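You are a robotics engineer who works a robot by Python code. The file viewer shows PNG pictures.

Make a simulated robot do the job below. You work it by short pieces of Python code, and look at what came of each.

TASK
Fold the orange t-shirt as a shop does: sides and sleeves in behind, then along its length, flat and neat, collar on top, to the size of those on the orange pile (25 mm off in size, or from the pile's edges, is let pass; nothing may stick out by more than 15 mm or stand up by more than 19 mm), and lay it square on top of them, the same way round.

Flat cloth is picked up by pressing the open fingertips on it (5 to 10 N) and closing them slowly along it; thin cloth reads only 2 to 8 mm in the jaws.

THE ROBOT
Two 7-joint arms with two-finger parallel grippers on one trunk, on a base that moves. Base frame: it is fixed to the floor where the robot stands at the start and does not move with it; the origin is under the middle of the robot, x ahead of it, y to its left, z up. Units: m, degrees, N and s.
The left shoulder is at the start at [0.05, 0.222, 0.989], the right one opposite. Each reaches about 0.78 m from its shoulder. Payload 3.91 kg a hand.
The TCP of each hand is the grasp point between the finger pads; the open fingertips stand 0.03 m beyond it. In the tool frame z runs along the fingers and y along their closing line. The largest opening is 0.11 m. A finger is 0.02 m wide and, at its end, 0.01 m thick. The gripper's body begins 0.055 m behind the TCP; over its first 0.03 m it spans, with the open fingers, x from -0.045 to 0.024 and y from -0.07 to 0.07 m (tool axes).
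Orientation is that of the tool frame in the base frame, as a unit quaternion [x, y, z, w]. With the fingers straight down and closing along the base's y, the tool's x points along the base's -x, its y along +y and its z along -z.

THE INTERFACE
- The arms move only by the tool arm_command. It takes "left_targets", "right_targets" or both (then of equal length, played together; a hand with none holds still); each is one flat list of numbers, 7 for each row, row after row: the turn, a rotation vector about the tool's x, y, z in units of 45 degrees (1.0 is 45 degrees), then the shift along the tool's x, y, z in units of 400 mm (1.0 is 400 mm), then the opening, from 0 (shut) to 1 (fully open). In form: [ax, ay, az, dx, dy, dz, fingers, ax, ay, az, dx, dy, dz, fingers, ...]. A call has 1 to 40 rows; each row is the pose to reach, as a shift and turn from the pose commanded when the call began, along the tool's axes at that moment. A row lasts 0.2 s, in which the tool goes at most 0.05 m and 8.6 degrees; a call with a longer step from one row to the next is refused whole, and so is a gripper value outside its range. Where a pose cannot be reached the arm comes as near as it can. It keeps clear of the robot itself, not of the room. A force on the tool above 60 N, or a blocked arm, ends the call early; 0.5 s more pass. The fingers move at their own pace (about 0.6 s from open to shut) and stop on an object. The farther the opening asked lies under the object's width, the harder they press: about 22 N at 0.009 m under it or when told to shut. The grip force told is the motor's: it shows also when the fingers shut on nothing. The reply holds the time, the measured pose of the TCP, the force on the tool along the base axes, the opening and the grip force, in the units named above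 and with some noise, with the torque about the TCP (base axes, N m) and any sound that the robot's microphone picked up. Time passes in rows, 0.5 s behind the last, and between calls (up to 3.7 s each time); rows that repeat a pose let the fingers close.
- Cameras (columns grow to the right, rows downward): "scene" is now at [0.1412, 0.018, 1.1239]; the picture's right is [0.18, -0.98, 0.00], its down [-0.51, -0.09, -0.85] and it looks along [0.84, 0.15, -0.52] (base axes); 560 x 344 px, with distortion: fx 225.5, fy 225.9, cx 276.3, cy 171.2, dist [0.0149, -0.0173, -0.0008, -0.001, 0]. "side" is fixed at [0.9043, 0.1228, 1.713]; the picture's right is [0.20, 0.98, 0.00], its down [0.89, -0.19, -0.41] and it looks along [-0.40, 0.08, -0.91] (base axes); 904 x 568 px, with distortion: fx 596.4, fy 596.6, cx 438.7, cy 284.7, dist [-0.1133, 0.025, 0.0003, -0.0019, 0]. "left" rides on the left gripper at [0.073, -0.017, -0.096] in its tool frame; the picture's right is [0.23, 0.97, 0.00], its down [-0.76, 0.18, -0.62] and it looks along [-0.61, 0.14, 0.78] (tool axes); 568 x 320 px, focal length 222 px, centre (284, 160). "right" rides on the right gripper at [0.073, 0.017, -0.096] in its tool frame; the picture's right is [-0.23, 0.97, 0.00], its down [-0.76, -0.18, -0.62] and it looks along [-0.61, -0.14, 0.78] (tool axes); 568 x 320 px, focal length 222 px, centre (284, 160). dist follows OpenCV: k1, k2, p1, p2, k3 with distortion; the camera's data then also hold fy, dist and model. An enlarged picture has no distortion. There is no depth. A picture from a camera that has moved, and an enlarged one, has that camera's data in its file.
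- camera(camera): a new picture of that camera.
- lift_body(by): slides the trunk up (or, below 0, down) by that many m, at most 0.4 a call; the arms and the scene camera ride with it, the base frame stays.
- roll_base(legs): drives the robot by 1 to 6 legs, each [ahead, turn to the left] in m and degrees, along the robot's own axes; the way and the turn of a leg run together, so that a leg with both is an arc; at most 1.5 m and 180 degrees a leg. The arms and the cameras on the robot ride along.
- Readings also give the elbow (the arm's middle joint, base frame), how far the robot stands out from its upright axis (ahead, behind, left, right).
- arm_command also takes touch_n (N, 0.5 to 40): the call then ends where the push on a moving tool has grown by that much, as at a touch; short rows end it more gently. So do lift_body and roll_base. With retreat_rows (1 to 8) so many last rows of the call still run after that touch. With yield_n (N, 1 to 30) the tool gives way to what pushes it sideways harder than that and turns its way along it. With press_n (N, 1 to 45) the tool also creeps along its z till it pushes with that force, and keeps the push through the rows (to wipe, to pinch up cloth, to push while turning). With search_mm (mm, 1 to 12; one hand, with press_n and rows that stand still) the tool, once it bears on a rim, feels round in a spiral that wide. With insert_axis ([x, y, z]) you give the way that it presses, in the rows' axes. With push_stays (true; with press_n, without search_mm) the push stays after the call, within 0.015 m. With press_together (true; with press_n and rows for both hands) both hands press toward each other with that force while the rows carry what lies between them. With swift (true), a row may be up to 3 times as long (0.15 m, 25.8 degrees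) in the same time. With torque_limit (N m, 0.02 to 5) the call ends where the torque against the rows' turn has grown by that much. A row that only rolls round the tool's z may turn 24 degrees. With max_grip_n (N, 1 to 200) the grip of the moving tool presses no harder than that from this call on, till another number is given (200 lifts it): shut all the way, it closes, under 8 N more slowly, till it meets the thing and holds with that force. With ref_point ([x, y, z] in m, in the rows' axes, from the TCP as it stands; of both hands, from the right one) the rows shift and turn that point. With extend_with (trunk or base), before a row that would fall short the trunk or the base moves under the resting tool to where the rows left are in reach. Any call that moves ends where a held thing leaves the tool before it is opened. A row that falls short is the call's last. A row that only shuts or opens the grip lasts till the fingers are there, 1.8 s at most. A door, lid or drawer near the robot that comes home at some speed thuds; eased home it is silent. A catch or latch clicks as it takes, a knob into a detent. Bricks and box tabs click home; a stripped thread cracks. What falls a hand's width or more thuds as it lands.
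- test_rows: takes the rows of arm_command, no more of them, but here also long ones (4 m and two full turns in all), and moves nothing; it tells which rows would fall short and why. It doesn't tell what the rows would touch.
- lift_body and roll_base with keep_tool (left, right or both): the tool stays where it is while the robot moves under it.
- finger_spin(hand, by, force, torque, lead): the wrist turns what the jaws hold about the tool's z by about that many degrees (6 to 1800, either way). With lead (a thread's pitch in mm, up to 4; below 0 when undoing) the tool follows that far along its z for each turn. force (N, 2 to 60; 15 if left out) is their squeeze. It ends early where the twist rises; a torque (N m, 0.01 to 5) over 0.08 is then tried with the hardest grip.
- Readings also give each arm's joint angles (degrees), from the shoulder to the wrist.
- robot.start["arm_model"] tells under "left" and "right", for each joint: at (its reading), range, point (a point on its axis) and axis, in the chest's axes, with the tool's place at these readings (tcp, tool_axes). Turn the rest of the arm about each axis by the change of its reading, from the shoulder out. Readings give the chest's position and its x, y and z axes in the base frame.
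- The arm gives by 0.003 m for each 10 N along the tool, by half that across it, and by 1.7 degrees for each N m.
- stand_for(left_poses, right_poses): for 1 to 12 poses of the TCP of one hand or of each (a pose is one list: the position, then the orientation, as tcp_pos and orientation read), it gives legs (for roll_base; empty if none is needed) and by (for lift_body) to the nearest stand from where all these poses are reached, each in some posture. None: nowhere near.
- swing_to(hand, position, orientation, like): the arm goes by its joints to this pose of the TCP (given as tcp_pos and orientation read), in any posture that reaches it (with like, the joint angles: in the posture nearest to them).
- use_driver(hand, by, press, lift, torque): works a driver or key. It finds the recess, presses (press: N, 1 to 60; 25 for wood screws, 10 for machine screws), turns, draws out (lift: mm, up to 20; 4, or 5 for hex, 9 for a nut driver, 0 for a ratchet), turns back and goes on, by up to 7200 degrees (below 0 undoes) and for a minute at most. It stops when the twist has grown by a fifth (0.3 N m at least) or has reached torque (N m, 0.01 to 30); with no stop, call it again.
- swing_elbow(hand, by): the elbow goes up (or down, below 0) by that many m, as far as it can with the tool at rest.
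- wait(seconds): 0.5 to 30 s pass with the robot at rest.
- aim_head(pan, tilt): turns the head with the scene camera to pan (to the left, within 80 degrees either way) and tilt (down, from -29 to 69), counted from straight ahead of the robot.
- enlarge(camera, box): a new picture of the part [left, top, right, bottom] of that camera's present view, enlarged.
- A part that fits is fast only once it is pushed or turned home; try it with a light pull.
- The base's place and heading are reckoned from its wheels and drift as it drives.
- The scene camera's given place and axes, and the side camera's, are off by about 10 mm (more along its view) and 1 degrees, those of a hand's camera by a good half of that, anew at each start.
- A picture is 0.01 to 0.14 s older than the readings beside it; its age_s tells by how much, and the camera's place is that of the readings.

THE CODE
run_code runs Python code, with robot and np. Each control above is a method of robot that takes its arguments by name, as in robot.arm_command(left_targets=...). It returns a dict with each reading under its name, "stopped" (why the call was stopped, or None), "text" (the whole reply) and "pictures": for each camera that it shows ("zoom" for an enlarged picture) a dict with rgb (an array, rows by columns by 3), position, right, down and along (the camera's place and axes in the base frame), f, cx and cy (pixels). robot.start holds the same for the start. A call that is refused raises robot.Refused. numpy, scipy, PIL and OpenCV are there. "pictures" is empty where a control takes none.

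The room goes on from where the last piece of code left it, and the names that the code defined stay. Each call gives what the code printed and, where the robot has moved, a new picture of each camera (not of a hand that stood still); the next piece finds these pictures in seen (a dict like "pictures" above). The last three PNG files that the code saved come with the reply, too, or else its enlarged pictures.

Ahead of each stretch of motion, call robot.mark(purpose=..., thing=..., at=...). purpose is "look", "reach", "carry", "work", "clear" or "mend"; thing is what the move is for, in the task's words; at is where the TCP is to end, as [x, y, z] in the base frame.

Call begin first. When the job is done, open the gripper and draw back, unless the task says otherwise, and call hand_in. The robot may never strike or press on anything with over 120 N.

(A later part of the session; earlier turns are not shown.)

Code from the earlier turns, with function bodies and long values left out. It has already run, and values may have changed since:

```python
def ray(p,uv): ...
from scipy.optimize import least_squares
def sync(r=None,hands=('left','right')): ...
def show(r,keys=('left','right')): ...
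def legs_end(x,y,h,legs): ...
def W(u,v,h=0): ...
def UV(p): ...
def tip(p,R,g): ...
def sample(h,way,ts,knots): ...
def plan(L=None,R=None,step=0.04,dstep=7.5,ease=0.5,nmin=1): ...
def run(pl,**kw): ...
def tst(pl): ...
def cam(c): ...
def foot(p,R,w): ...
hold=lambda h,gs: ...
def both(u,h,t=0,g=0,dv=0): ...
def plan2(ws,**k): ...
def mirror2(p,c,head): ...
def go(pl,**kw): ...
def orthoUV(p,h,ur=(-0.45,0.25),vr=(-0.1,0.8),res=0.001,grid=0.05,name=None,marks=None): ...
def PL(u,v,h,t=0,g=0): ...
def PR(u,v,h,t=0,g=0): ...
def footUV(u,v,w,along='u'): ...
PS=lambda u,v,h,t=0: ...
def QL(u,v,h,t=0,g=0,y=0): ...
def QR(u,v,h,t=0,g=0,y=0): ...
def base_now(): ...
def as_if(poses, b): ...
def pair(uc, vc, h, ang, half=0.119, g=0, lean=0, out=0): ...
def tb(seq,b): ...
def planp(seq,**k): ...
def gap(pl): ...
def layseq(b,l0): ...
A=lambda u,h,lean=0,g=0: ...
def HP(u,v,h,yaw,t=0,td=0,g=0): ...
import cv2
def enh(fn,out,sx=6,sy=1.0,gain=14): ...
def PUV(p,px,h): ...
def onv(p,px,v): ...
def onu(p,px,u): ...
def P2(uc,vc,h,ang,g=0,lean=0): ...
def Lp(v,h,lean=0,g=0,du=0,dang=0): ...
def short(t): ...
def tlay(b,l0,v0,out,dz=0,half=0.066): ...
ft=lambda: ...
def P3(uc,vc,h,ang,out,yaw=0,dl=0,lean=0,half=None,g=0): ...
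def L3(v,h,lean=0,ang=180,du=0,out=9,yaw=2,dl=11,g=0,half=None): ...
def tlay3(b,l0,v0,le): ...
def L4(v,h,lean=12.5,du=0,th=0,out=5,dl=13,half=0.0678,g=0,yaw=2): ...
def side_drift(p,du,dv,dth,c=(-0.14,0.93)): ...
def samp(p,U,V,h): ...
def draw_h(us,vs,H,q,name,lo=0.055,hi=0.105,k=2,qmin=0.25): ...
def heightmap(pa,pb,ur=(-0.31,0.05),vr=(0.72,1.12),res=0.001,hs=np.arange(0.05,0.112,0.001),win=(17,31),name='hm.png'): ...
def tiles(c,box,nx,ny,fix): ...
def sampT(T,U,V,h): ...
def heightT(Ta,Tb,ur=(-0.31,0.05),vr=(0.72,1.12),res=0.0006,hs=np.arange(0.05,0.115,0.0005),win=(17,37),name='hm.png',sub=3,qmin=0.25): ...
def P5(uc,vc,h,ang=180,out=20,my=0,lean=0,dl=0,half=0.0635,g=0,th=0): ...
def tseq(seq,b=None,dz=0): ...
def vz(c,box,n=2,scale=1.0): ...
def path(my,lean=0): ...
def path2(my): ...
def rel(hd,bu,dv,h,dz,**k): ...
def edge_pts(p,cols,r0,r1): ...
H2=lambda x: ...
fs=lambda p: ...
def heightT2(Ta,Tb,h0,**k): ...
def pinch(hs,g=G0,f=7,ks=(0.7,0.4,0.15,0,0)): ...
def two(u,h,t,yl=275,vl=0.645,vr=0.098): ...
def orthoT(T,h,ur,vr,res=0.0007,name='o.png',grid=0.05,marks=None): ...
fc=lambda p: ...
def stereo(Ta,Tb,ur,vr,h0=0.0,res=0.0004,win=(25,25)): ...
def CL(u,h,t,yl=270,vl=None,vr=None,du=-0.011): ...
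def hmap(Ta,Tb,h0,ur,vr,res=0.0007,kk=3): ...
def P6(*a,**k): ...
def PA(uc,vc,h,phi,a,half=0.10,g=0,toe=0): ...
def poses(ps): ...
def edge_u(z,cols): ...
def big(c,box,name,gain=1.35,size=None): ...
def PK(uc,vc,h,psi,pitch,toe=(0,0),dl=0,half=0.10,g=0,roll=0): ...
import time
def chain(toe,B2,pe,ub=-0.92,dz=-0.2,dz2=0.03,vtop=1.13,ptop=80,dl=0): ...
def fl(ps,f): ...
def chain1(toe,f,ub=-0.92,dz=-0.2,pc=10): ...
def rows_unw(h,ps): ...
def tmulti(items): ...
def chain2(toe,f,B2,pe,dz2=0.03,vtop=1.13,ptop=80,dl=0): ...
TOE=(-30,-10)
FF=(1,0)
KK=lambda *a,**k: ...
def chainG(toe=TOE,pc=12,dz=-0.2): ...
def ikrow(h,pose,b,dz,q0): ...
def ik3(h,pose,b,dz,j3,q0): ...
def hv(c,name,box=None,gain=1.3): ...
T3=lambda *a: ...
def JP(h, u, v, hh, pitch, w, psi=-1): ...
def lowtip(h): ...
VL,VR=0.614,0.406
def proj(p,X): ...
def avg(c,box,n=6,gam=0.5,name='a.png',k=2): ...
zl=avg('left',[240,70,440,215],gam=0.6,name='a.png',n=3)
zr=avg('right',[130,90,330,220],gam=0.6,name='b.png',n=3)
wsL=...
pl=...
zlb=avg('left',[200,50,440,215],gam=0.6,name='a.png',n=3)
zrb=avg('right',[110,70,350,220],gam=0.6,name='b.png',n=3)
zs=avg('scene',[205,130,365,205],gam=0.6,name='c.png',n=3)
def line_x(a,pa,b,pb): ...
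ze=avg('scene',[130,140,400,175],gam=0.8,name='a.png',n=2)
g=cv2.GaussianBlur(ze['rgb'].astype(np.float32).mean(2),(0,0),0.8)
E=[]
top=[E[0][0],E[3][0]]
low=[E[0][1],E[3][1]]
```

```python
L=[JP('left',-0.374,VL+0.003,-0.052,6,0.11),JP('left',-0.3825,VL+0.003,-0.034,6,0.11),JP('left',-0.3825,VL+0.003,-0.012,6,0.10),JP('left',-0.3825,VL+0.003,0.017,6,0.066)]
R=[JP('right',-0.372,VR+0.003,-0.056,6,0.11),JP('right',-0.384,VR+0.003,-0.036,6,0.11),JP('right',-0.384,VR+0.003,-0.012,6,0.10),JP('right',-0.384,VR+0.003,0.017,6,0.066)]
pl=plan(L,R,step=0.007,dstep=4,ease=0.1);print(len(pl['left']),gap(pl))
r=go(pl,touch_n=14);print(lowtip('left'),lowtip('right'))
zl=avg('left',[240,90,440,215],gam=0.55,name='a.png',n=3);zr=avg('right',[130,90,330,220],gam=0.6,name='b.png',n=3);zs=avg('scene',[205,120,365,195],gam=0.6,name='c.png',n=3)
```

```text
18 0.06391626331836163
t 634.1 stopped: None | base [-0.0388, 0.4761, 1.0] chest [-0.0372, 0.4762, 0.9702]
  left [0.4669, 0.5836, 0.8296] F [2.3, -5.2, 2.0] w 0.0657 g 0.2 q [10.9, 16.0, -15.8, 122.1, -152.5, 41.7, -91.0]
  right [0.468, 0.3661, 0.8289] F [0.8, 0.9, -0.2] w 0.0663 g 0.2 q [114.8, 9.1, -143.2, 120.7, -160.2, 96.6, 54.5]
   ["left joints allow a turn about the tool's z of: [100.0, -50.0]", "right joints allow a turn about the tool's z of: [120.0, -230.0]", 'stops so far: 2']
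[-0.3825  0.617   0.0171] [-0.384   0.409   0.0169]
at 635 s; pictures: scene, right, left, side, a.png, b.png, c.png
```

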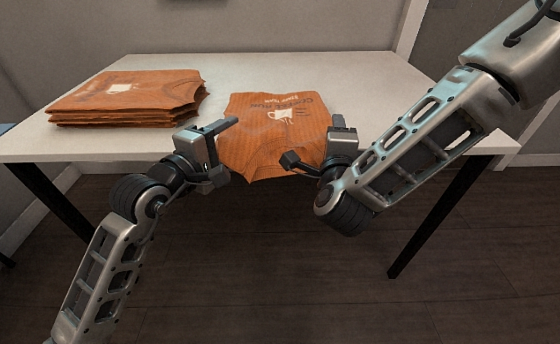

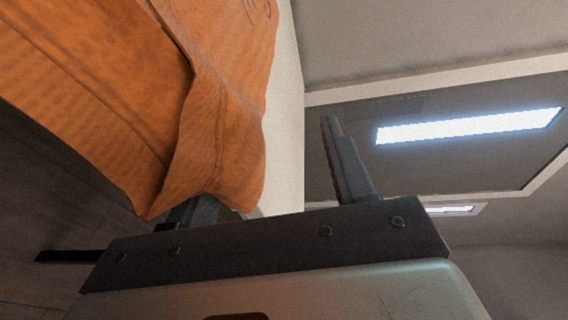

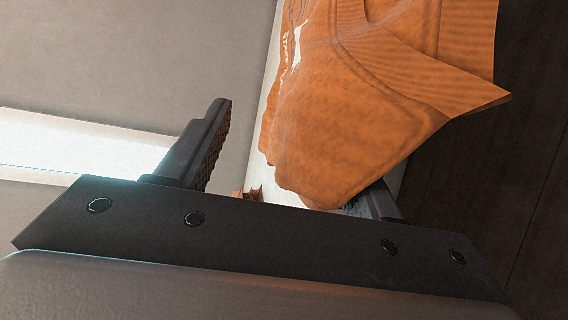

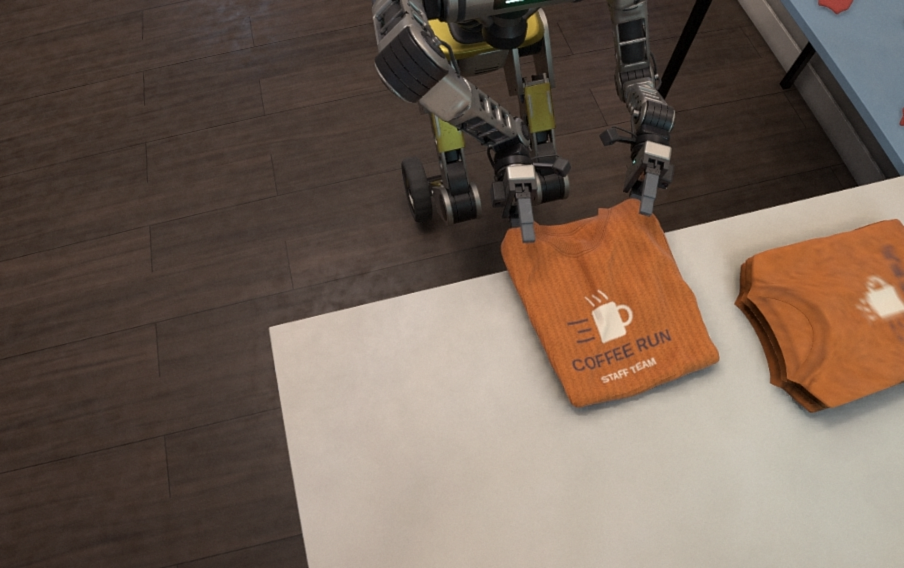

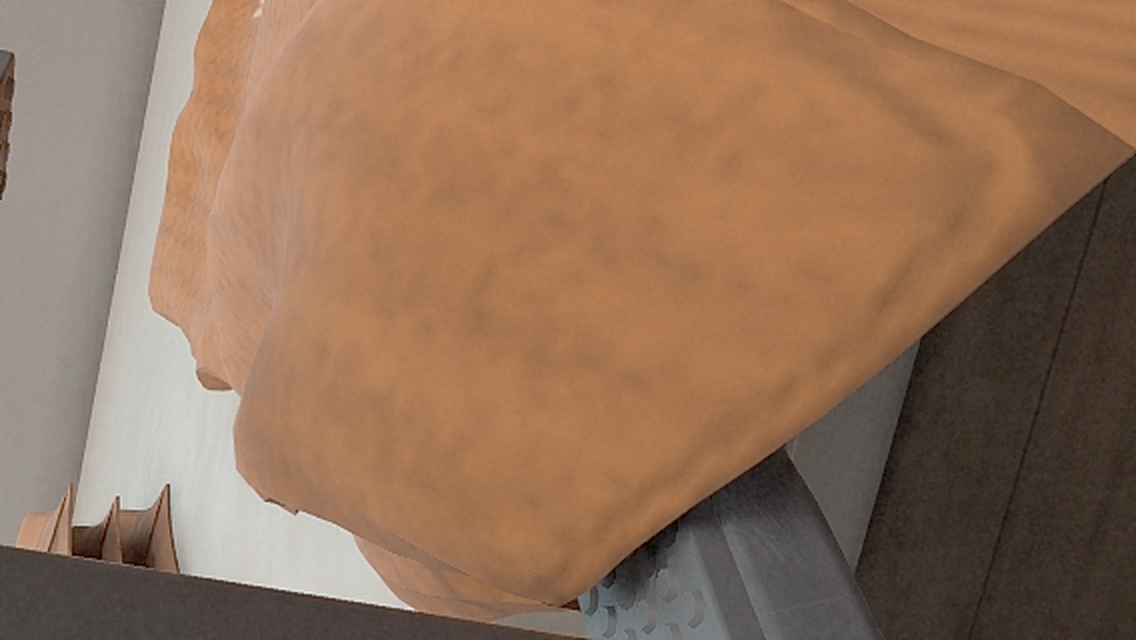

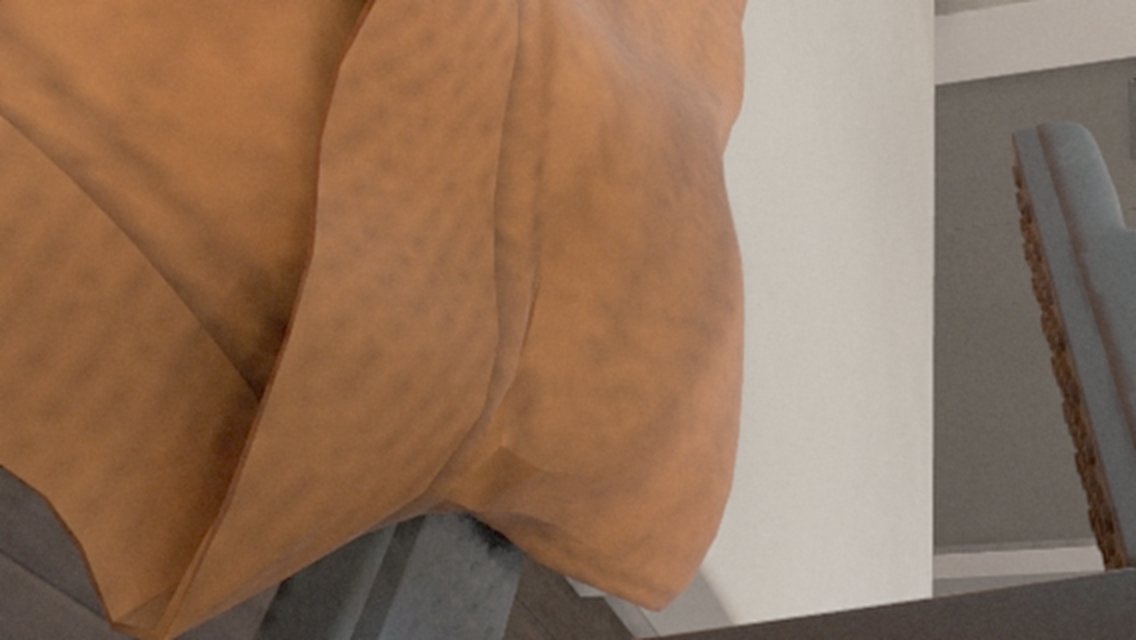

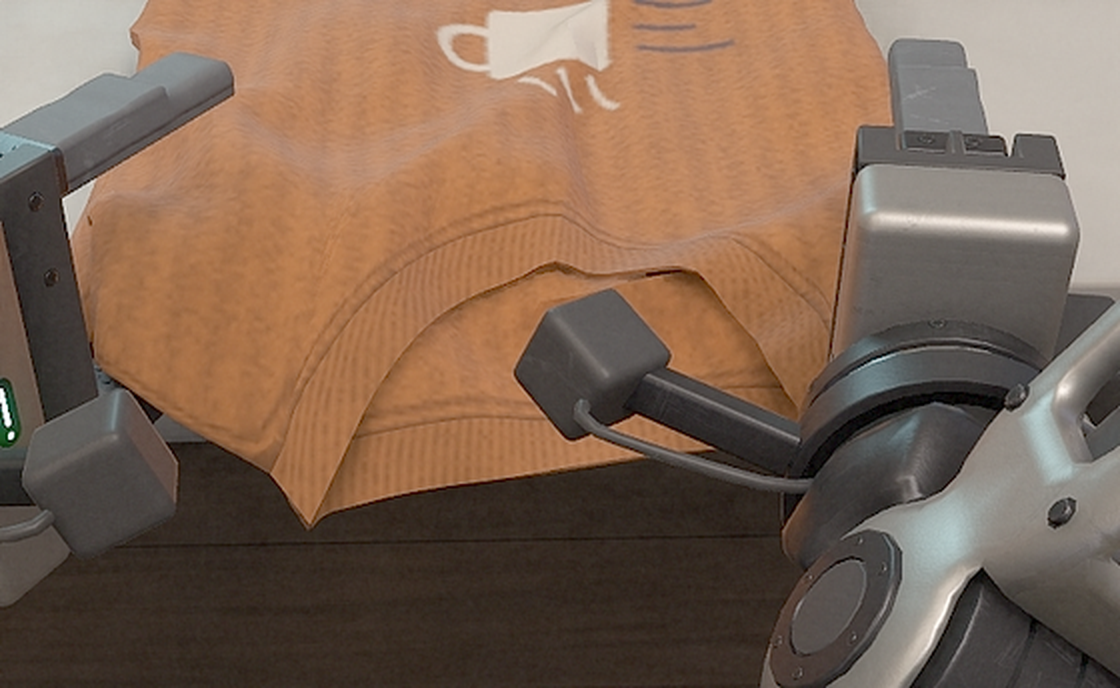

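```python
robot.mark(purpose='reach',thing='orange t-shirt',at=[float(x) for x in JP('left',-0.38,VL+0.003,0.022,6,0)[0]])
ws=[0.054,0.042,0.03,0.019,0.009,0,0,0]
pl={'left':[JP('left',-0.3815,VL+0.003,0.017+0.008*(1-w/0.066),6,w) for w in ws],'right':[JP('right',-0.383,VR+0.003,0.017+0.008*(1-w/0.066),6,w) for w in ws]}
r=go(pl);print(lowtip('left'),lowtip('right'))
zl=avg('left',[240,70,440,215],gam=0.55,name='a.png',n=3);zr=avg('right',[130,90,330,220],gam=0.6,name='b.png',n=3)
Ts=tiles('side',[490,185,735,425],2,3,fs)
orthoT(Ts,0.022,(-0.50,-0.08),(0.32,0.75),res=0.0005,name='c.png')
```

```text
t 636.3 stopped: None | base [-0.0388, 0.4761, 1.0] chest [-0.0373, 0.4762, 0.9702]
  left [0.4644, 0.5837, 0.8048] F [1.4, -6.1, 3.4] w 0.0089 g 22.3 q [7.8, 16.8, -16.7, 120.2, -152.2, 36.7, -92.5]
  right [0.4658, 0.3663, 0.8042] F [-0.4, 1.4, -0.2] w 0.0083 g 16.7 q [110.5, 7.7, -144.7, 118.7, -162.2, 98.5, 56.3]
   ["left joints allow a turn about the tool's z of: [100.0, -50.0]", "right joints allow a turn about the tool's z of: [110.0, -230.0]", 'stops so far: 2']
[-0.382   0.617   0.0206] [-0.3834  0.409   0.0209]
at 636 s; pictures: scene, right, left, side, a.png, b.png, c.png
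```

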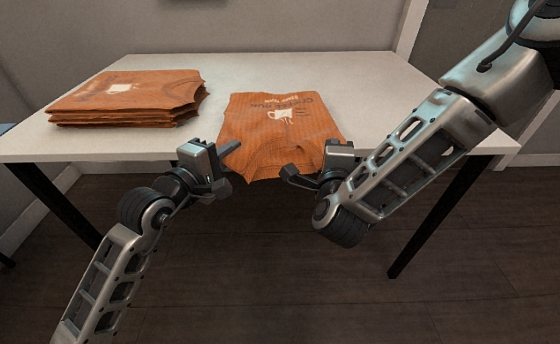

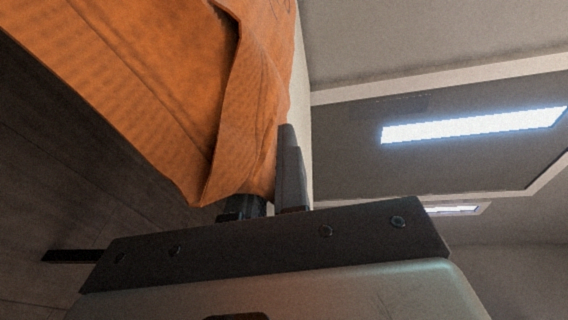

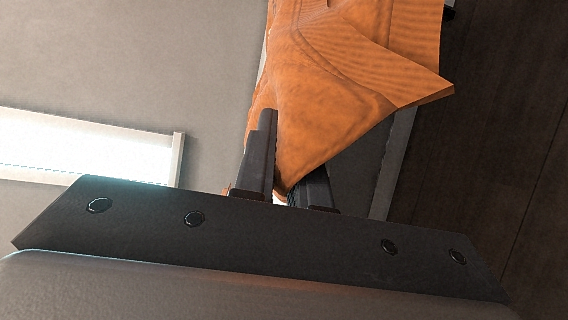

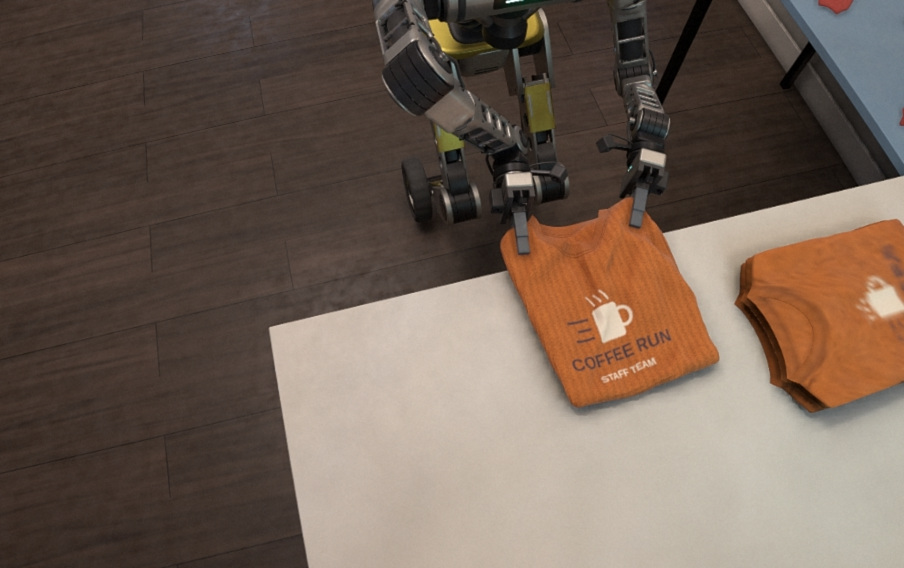

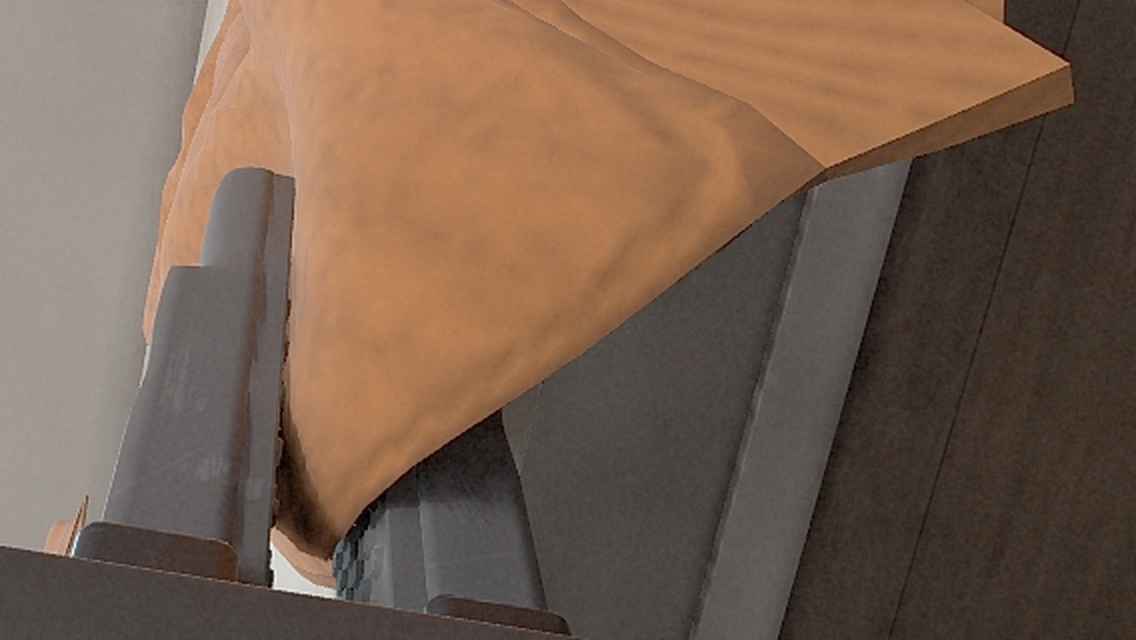

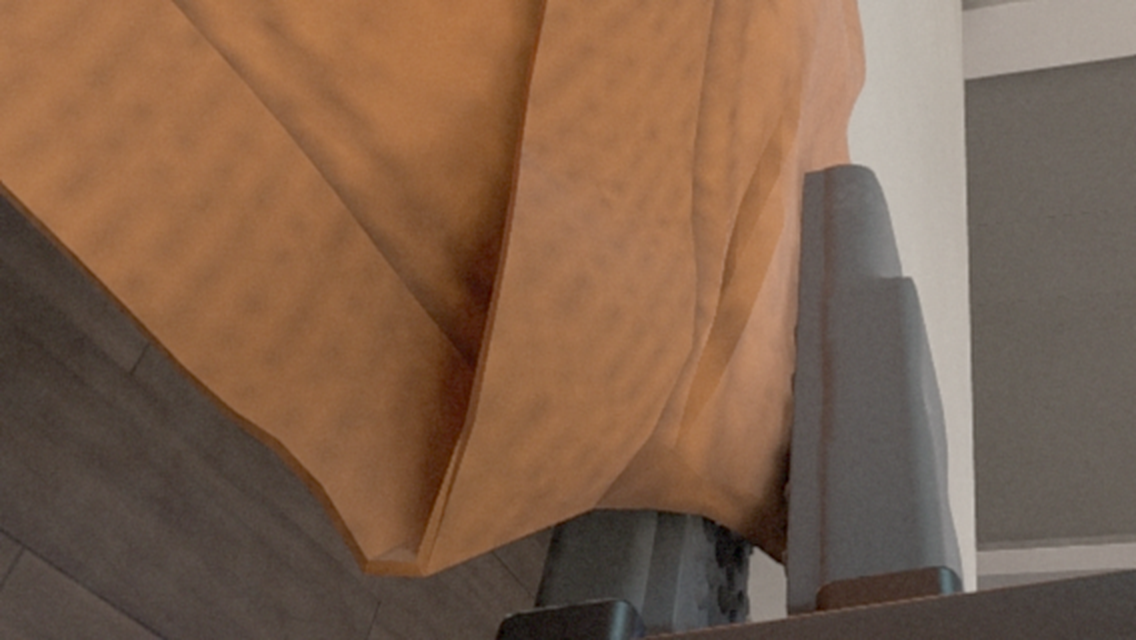

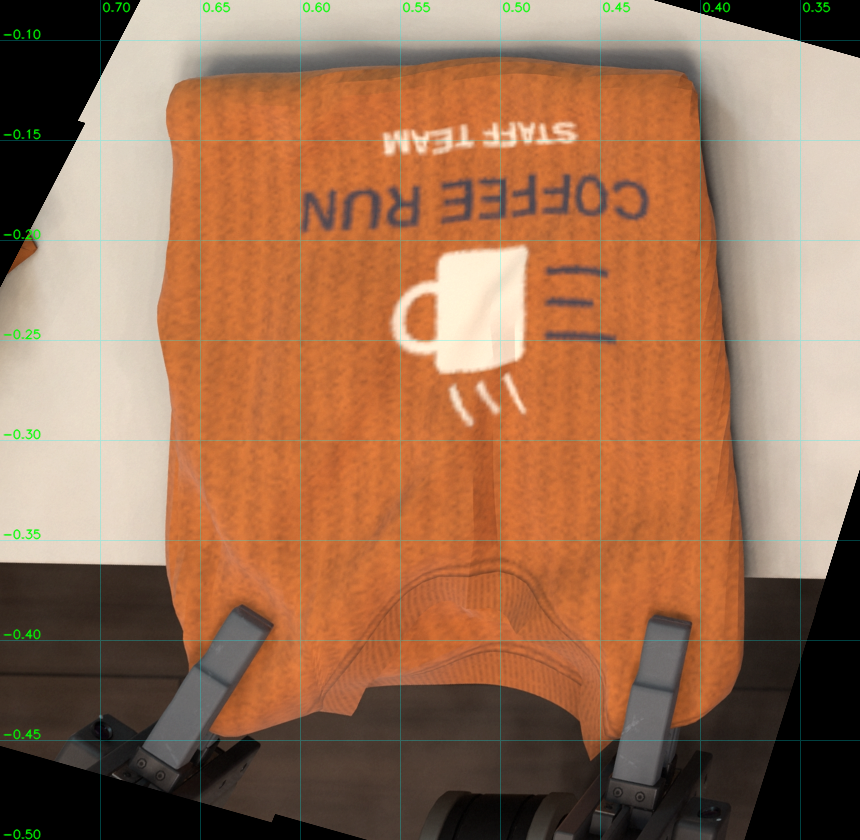

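```python
HC=0.104
K=lambda *a,**k:KK(*a,half=k.pop('half',HC),**k)
n0=base_now();B1=n0
ws=[K(-0.374,0.513,0.052,-1,14),K(-0.352,0.513,0.10,-1,32),K(-0.325,0.513,0.15,-1,48),K(-0.305,0.513,0.178,-1,57)]
pl=planp(ws,step=0.02,dstep=4.5);print(len(pl['left']),gap(pl))
rest=[(w,n0,0) for w in ws]+chain2(TOE,FF,(-0.58,0.78,33),62,dz2=0.225,vtop=1.11,ptop=75)
print(short(tmulti(rest)))
robot.mark(purpose='carry',thing='orange t-shirt',at=[float(x) for x in W(-0.32,0.63,0.42)])
r=go(pl);ft()
zs=avg('scene',[190,20,390,190],gam=0.6,name='c.png',n=3)
```

```text
12 0.06292584490892596
l 11, 12 the arm would meet the
t 639.3 stopped: None | base [-0.0388, 0.4761, 1.0] chest [-0.0372, 0.4762, 0.9699]
  left [0.5539, 0.5857, 0.9762] F [0.5, -4.0, 0.0] w 0.0083 g 21.8 q [71.1, 10.3, -18.7, 79.3, -129.9, 101.4, -64.2]
  right [0.5549, 0.3685, 0.9786] F [-2.1, 1.5, -1.0] w 0.0083 g 16.0 q [126.7, 17.1, -116.0, 75.4, -85.8, 75.3, -32.6]
   ["left joints allow a turn about the tool's z of: [110.0, -250.0]", "right joints allow a turn about the tool's z of: [210.0, -140.0]", 'stops so far: 2']
[array([-0.3032,  0.617 ,  0.178 ]), array([-0.3068,  0.409 ,  0.178 ])]
at 639 s; pictures: scene, right, left, side, c.png
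```

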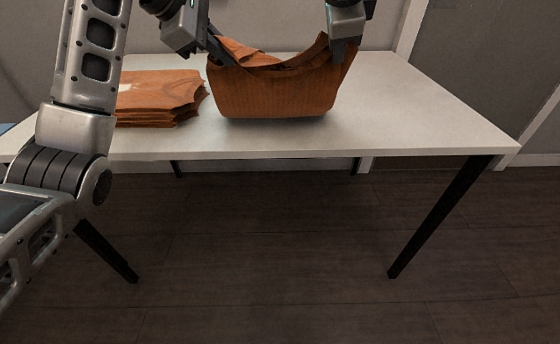

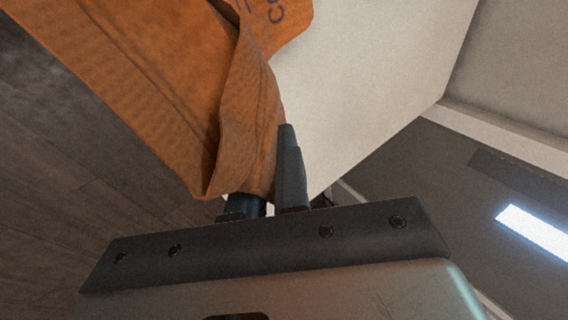

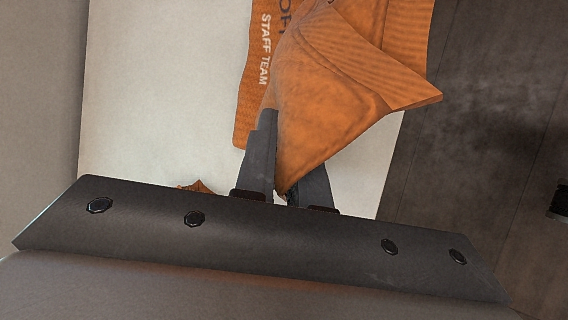

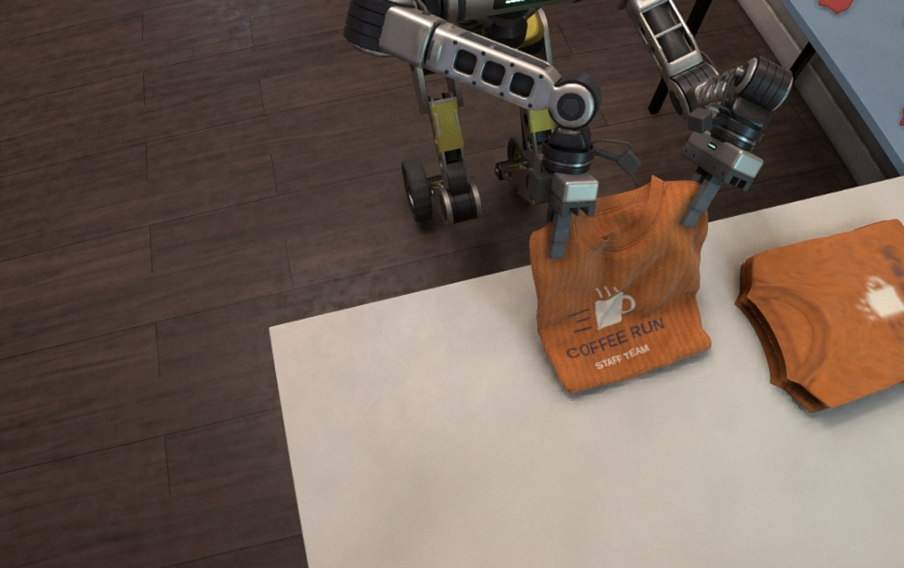

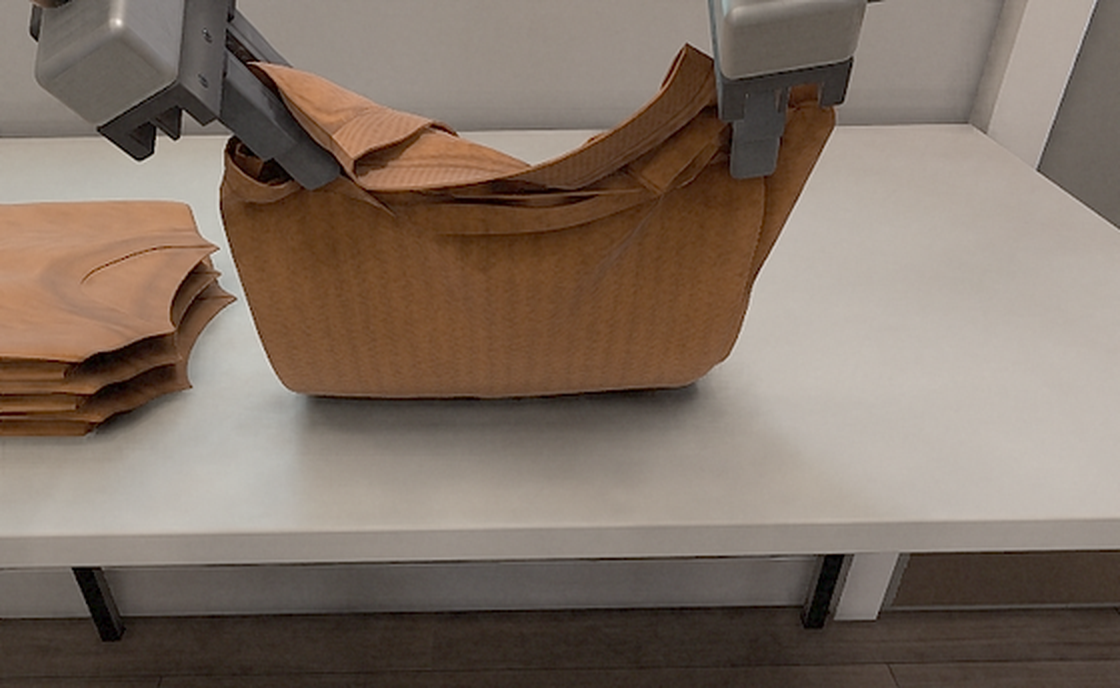

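```python
z1=avg('scene',[222,40,272,85],gam=0.55,name='a.png',n=4);z2=avg('scene',[300,35,350,80],gam=0.55,name='b.png',n=4)
z3=avg('side',[520,165,720,400],gam=0.8,name='c.png',n=2,k=1)
```

```text
at 640 s; pictures: a.png, b.png, c.png
```

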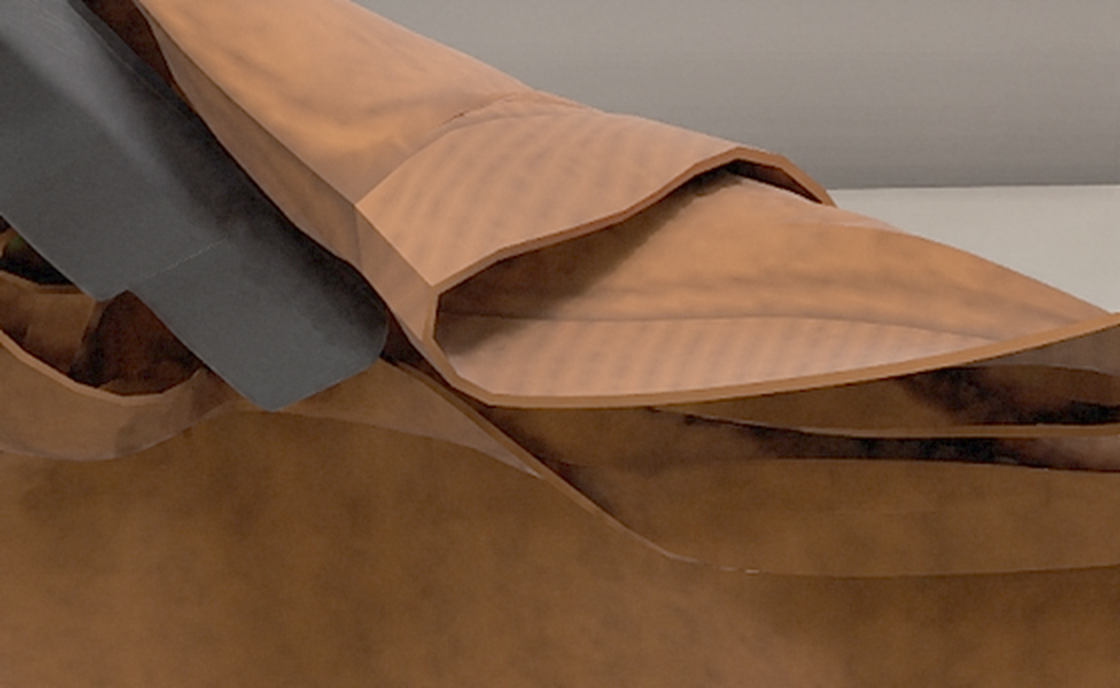

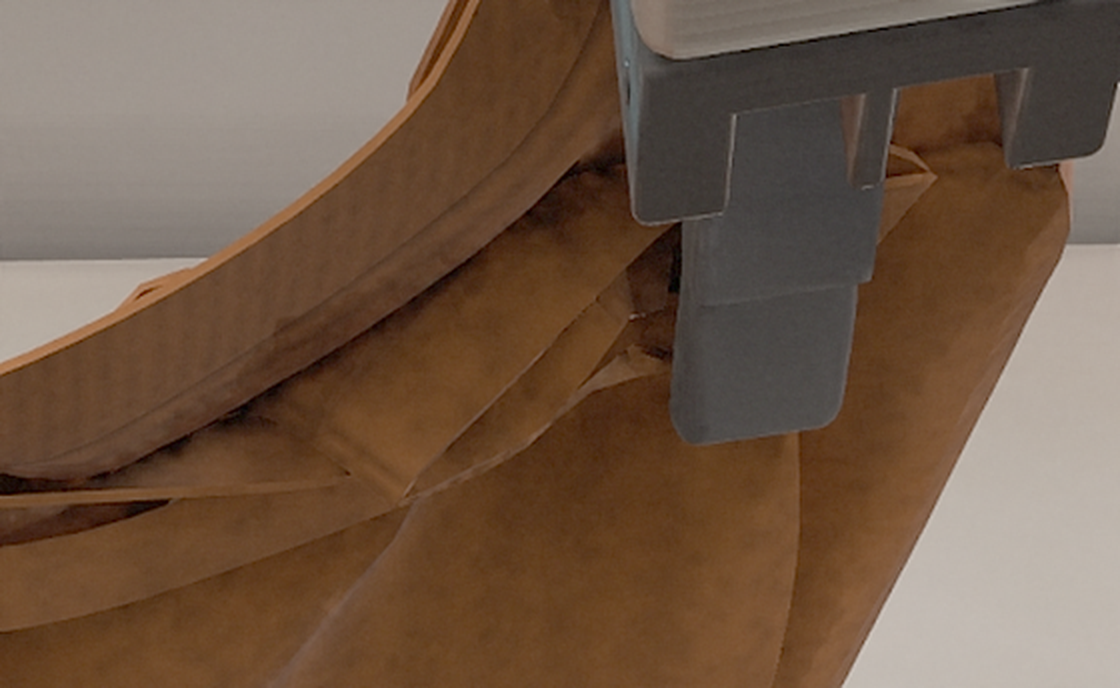

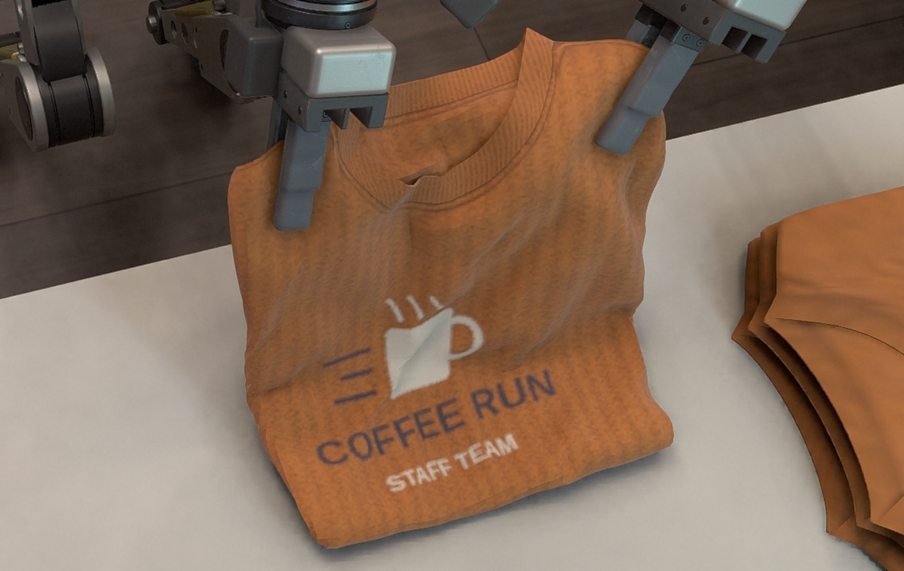

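```python
UG=-0.112
def lay(B2,pe,dz2=0.22,vtop=1.11,ptop=70,dl=0,ug=UG,vend=0.822):
    out=[(K(-0.305,0.513,0.178,-1,60),n0,0),(K(-0.2,vtop-0.02,0.39,60,ptop),B2,dz2),(K(ug,vtop,0.36,90,ptop),B2,dz2)]
    for x in(0.33,0.66,1):
        out.append((K(ug,vtop+(0.87-vtop)*x,0.33+(0.10-0.33)*x,90,ptop+(pe+3-ptop)*x,dl=dl*x),B2,dz2))
    out+=[(K(ug,vend,0.074,90,pe,dl=dl),B2,dz2),(K(ug,vend-0.03,0.082,90,pe,dl=dl),B2,dz2),(K(ug,vend-0.06,0.10,90,pe+3,dl=dl),B2,dz2)]
    return out
t0=time.time()
for B2 in[(-0.56,0.74,35),(-0.56,0.74,28),(-0.58,0.78,28),(-0.55,0.70,35),(-0.55,0.78,22),(-0.54,0.66,40)]:
    for pe in(58,45):
        print(B2,pe,short(tmulti(lay(B2,pe))))
print(time.time()-t0)
```

```text
(-0.56, 0.74, 35) 58 l 8, 9 the arm would meet the
(-0.56, 0.74, 35) 45 l 7, 8, 9 the arm would meet the
(-0.56, 0.74, 28) 58 r 3 the arm is stretched
(-0.56, 0.74, 28) 45 l 8, 9 the arm would meet the; r 3 the arm is stretched
(-0.58, 0.78, 28) 58 l 8, 9 the arm would meet the; r 3 the arm is stretched
(-0.58, 0.78, 28) 45 l 7, 8, 9 the arm would meet the; r 3 the arm is stretched
(-0.55, 0.7, 35) 58 r 3 the arm is stretched
(-0.55, 0.7, 35) 45 l 8, 9 the arm would meet the; r 3 the arm is stretched
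(-0.55, 0.78, 22) 58 l 9 the arm would meet the; r 3 joint 2 at its end 
(-0.55, 0.78, 22) 45 l 7, 8, 9 joint 2, 6 at its end ; r 3 joint 2 at its end 
(-0.54, 0.66, 40) 58 r 3 the arm is stretched
(-0.54, 0.66, 40) 45 r 3 the arm is stretched
9.14753532409668
at 640 s; pictures: scene, side
```

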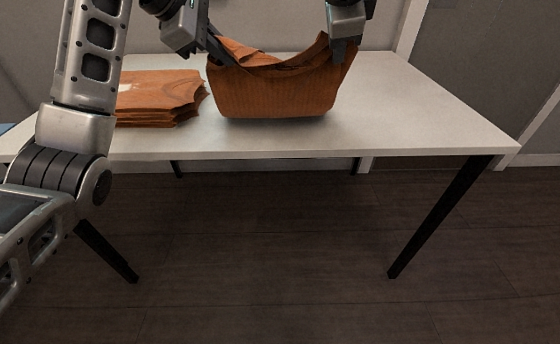

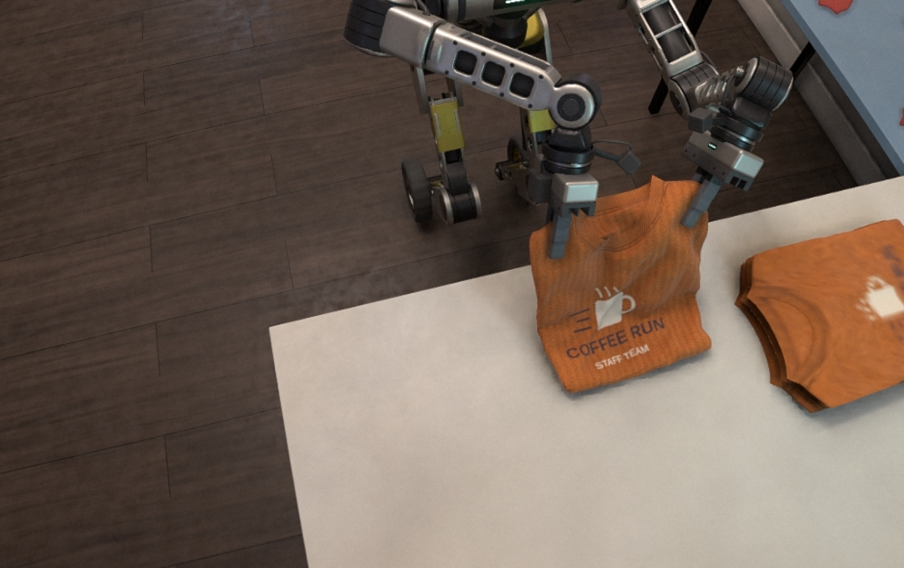

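```python
t0=time.time()
for B2 in[(-0.58,0.74,33),(-0.58,0.71,37),(-0.58,0.76,29),(-0.58,0.68,42),(-0.60,0.72,35)]:
    for pe,pt in((56,55),(45,45)):
        print(B2,pe,short(tmulti(lay(B2,pe,ptop=pt,vtop=1.10))))
for B2 in[(-0.667,0.743,35),(-0.70,0.72,35),(-0.67,0.75,25),(-0.585,0.80,15),(-0.66,0.68,35),(-0.64,0.66,30)]:
    for pe in(45,35):
        l=lay(B2,pe);l0=lay((-0.585,0.80,35),pe)
        print('2:',B2,pe,short(tmulti(l0[:5]+l[4:])))
print(time.time()-t0)
```

```text
(-0.58, 0.74, 33) 56 l 8, 9 the arm would meet the
(-0.58, 0.74, 33) 45 l 7, 8, 9 the arm would meet the
(-0.58, 0.71, 37) 56 l 9 the arm would meet the
(-0.58, 0.71, 37) 45 l 8, 9 the arm would meet the
(-0.58, 0.76, 29) 56 l 8, 9 the arm would meet the
(-0.58, 0.76, 29) 45 l 7, 8, 9 the arm would meet the
(-0.58, 0.68, 42) 56 l 9 the arm would meet the
(-0.58, 0.68, 42) 45 l 8, 9 the arm would meet the
(-0.6, 0.72, 35) 56 l 8, 9 the arm would meet the
(-0.6, 0.72, 35) 45 l 7, 8, 9 the arm would meet the
2: (-0.667, 0.743, 35) 45 l 8, 9, 10 the arm would meet the
2: (-0.667, 0.743, 35) 35 l 7, 8, 9, 10 the arm would meet the
2: (-0.7, 0.72, 35) 45 l 8, 9, 10 joint 2 at its end 
2: (-0.7, 0.72, 35) 35 l 7, 8, 9, 10 joint 2 at its end 
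2: (-0.67, 0.75, 25) 45 l 8, 9, 10 the arm would meet the
2: (-0.67, 0.75, 25) 35 l 8, 9, 10 the arm would meet the
2: (-0.585, 0.8, 15) 45 l 9, 10 joint 2, 6 at its end 
2: (-0.585, 0.8, 15) 35 l 8, 9, 10 joint 2, 6 at its end 
2: (-0.66, 0.68, 35) 45 l 9, 10 the arm would meet the
2: (-0.66, 0.68, 35) 35 l 8, 9, 10 the arm would meet the
2: (-0.64, 0.66, 30) 45 OK
2: (-0.64, 0.66, 30) 35 l 10 the arm would meet the
11.825763702392578
at 640 s; pictures: scene, side
```

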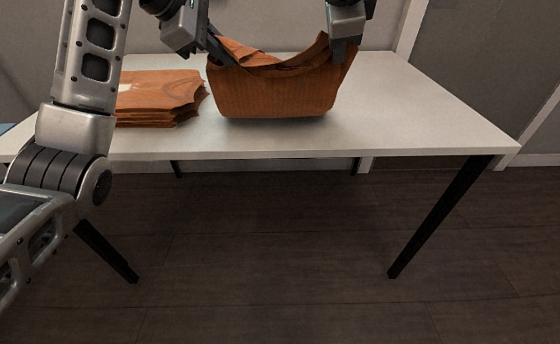

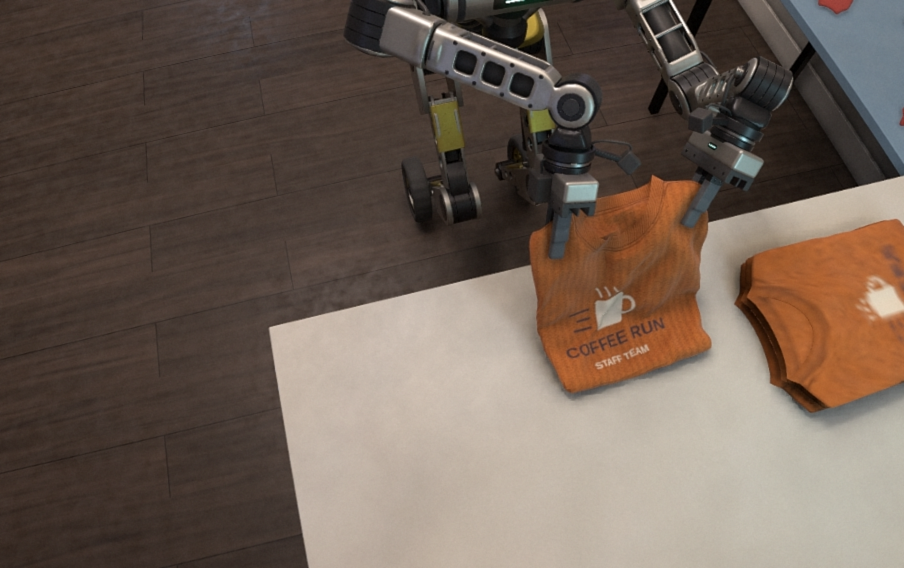

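```python
t0=time.time()
for B2 in[(-0.58,0.68,35),(-0.58,0.65,38),(-0.58,0.70,32),(-0.58,0.62,42),(-0.595,0.66,37),(-0.58,0.66,33)]:
    for pe,pt in((55,52),(46,45)):
        print(B2,pe,short(tmulti(lay(B2,pe,ptop=pt,vtop=1.10))))
print(time.time()-t0)
```

```text
(-0.58, 0.68, 35) 55 OK
(-0.58, 0.68, 35) 46 l 9 the arm would meet the
(-0.58, 0.65, 38) 55 r 3 the arm is stretched
(-0.58, 0.65, 38) 46 OK
(-0.58, 0.7, 32) 55 OK
(-0.58, 0.7, 32) 46 l 9 the arm would meet the
(-0.58, 0.62, 42) 55 r 3 the arm is stretched
(-0.58, 0.62, 42) 46 OK
(-0.595, 0.66, 37) 55 r 3 the arm is stretched
(-0.595, 0.66, 37) 46 OK
(-0.58, 0.66, 33) 55 r 3 the arm is stretched
(-0.58, 0.66, 33) 46 OK
2.7636923789978027
at 640 s; pictures: scene, side
```

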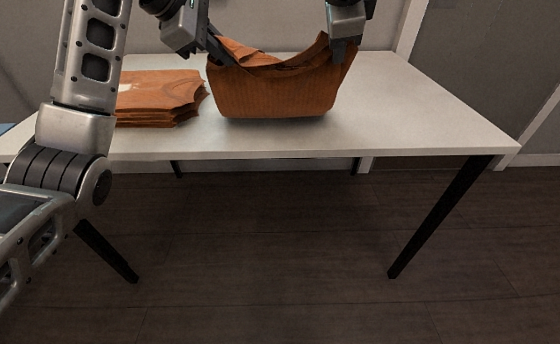

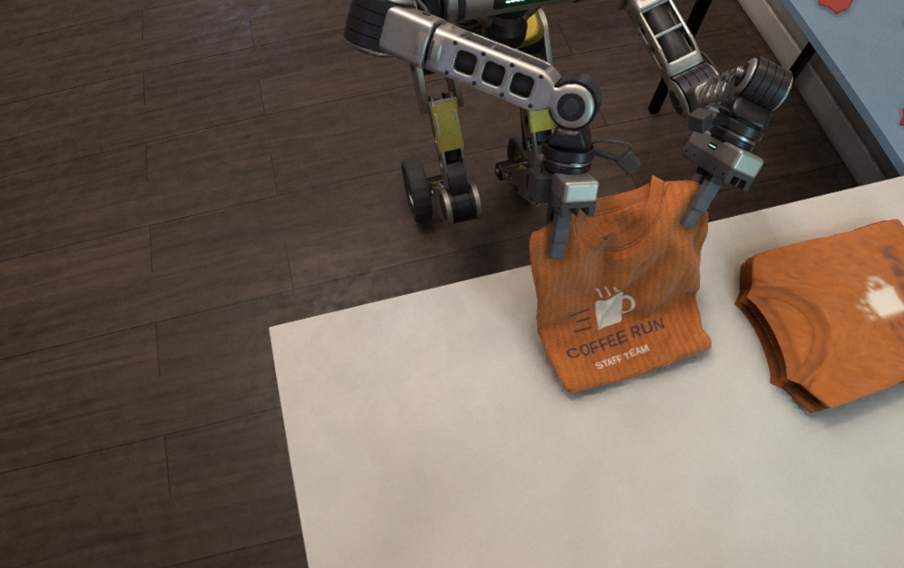

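```python
B2=(-0.588,0.675,35)
def res(x):
    e_=legs_end(n0[0],n0[1],n0[2],[[x[0],x[1]],[x[2],B2[2]-n0[2]-x[1]]]);return [e_[0]-B2[0],e_[1]-B2[1],(x[0]-0.2)*0.01]
s=least_squares(res,[0.2,28,0.15]);legs=[[round(s.x[0],3),round(s.x[1],1)],[round(s.x[2],3),round(B2[2]-n0[2]-s.x[1],1)]];print(legs,legs_end(*n0,legs))
robot.mark(purpose='carry',thing='orange t-shirt',at=[float(x) for x in W(-0.16,1.08,0.42)])
r=robot.lift_body(by=0.22);show(r);sync(r);ft()
zs=avg('scene',[180,20,400,220],gam=0.6,name='a.png',n=2)
z3=avg('side',[520,60,790,330],gam=0.8,name='c.png',n=2,k=1)
```

```text
[[np.float64(0.2), np.float64(31.2)], [np.float64(0.157), np.float64(4.5)]] [-0.5878  0.6752 35.    ]
t 643.6 stopped: None | base [-0.0388, 0.4761, 1.0] chest [-0.0371, 0.4762, 1.1902]
  left [0.5548, 0.5865, 1.1955] F [0.5, -3.3, 0.7] w 0.0083 g 22.4 q [71.0, 10.4, -18.7, 79.2, -129.9, 101.2, -64.3]
  right [0.5557, 0.3682, 1.1983] F [0.5, 0.4, -1.2] w 0.0083 g 16.1 q [126.7, 16.8, -116.3, 74.9, -85.2, 75.2, -33.0]
[array([-0.3016,  0.617 ,  0.3967]), array([-0.3052,  0.4084,  0.3965])]
at 644 s; pictures: scene, right, left, side, a.png, c.png
```

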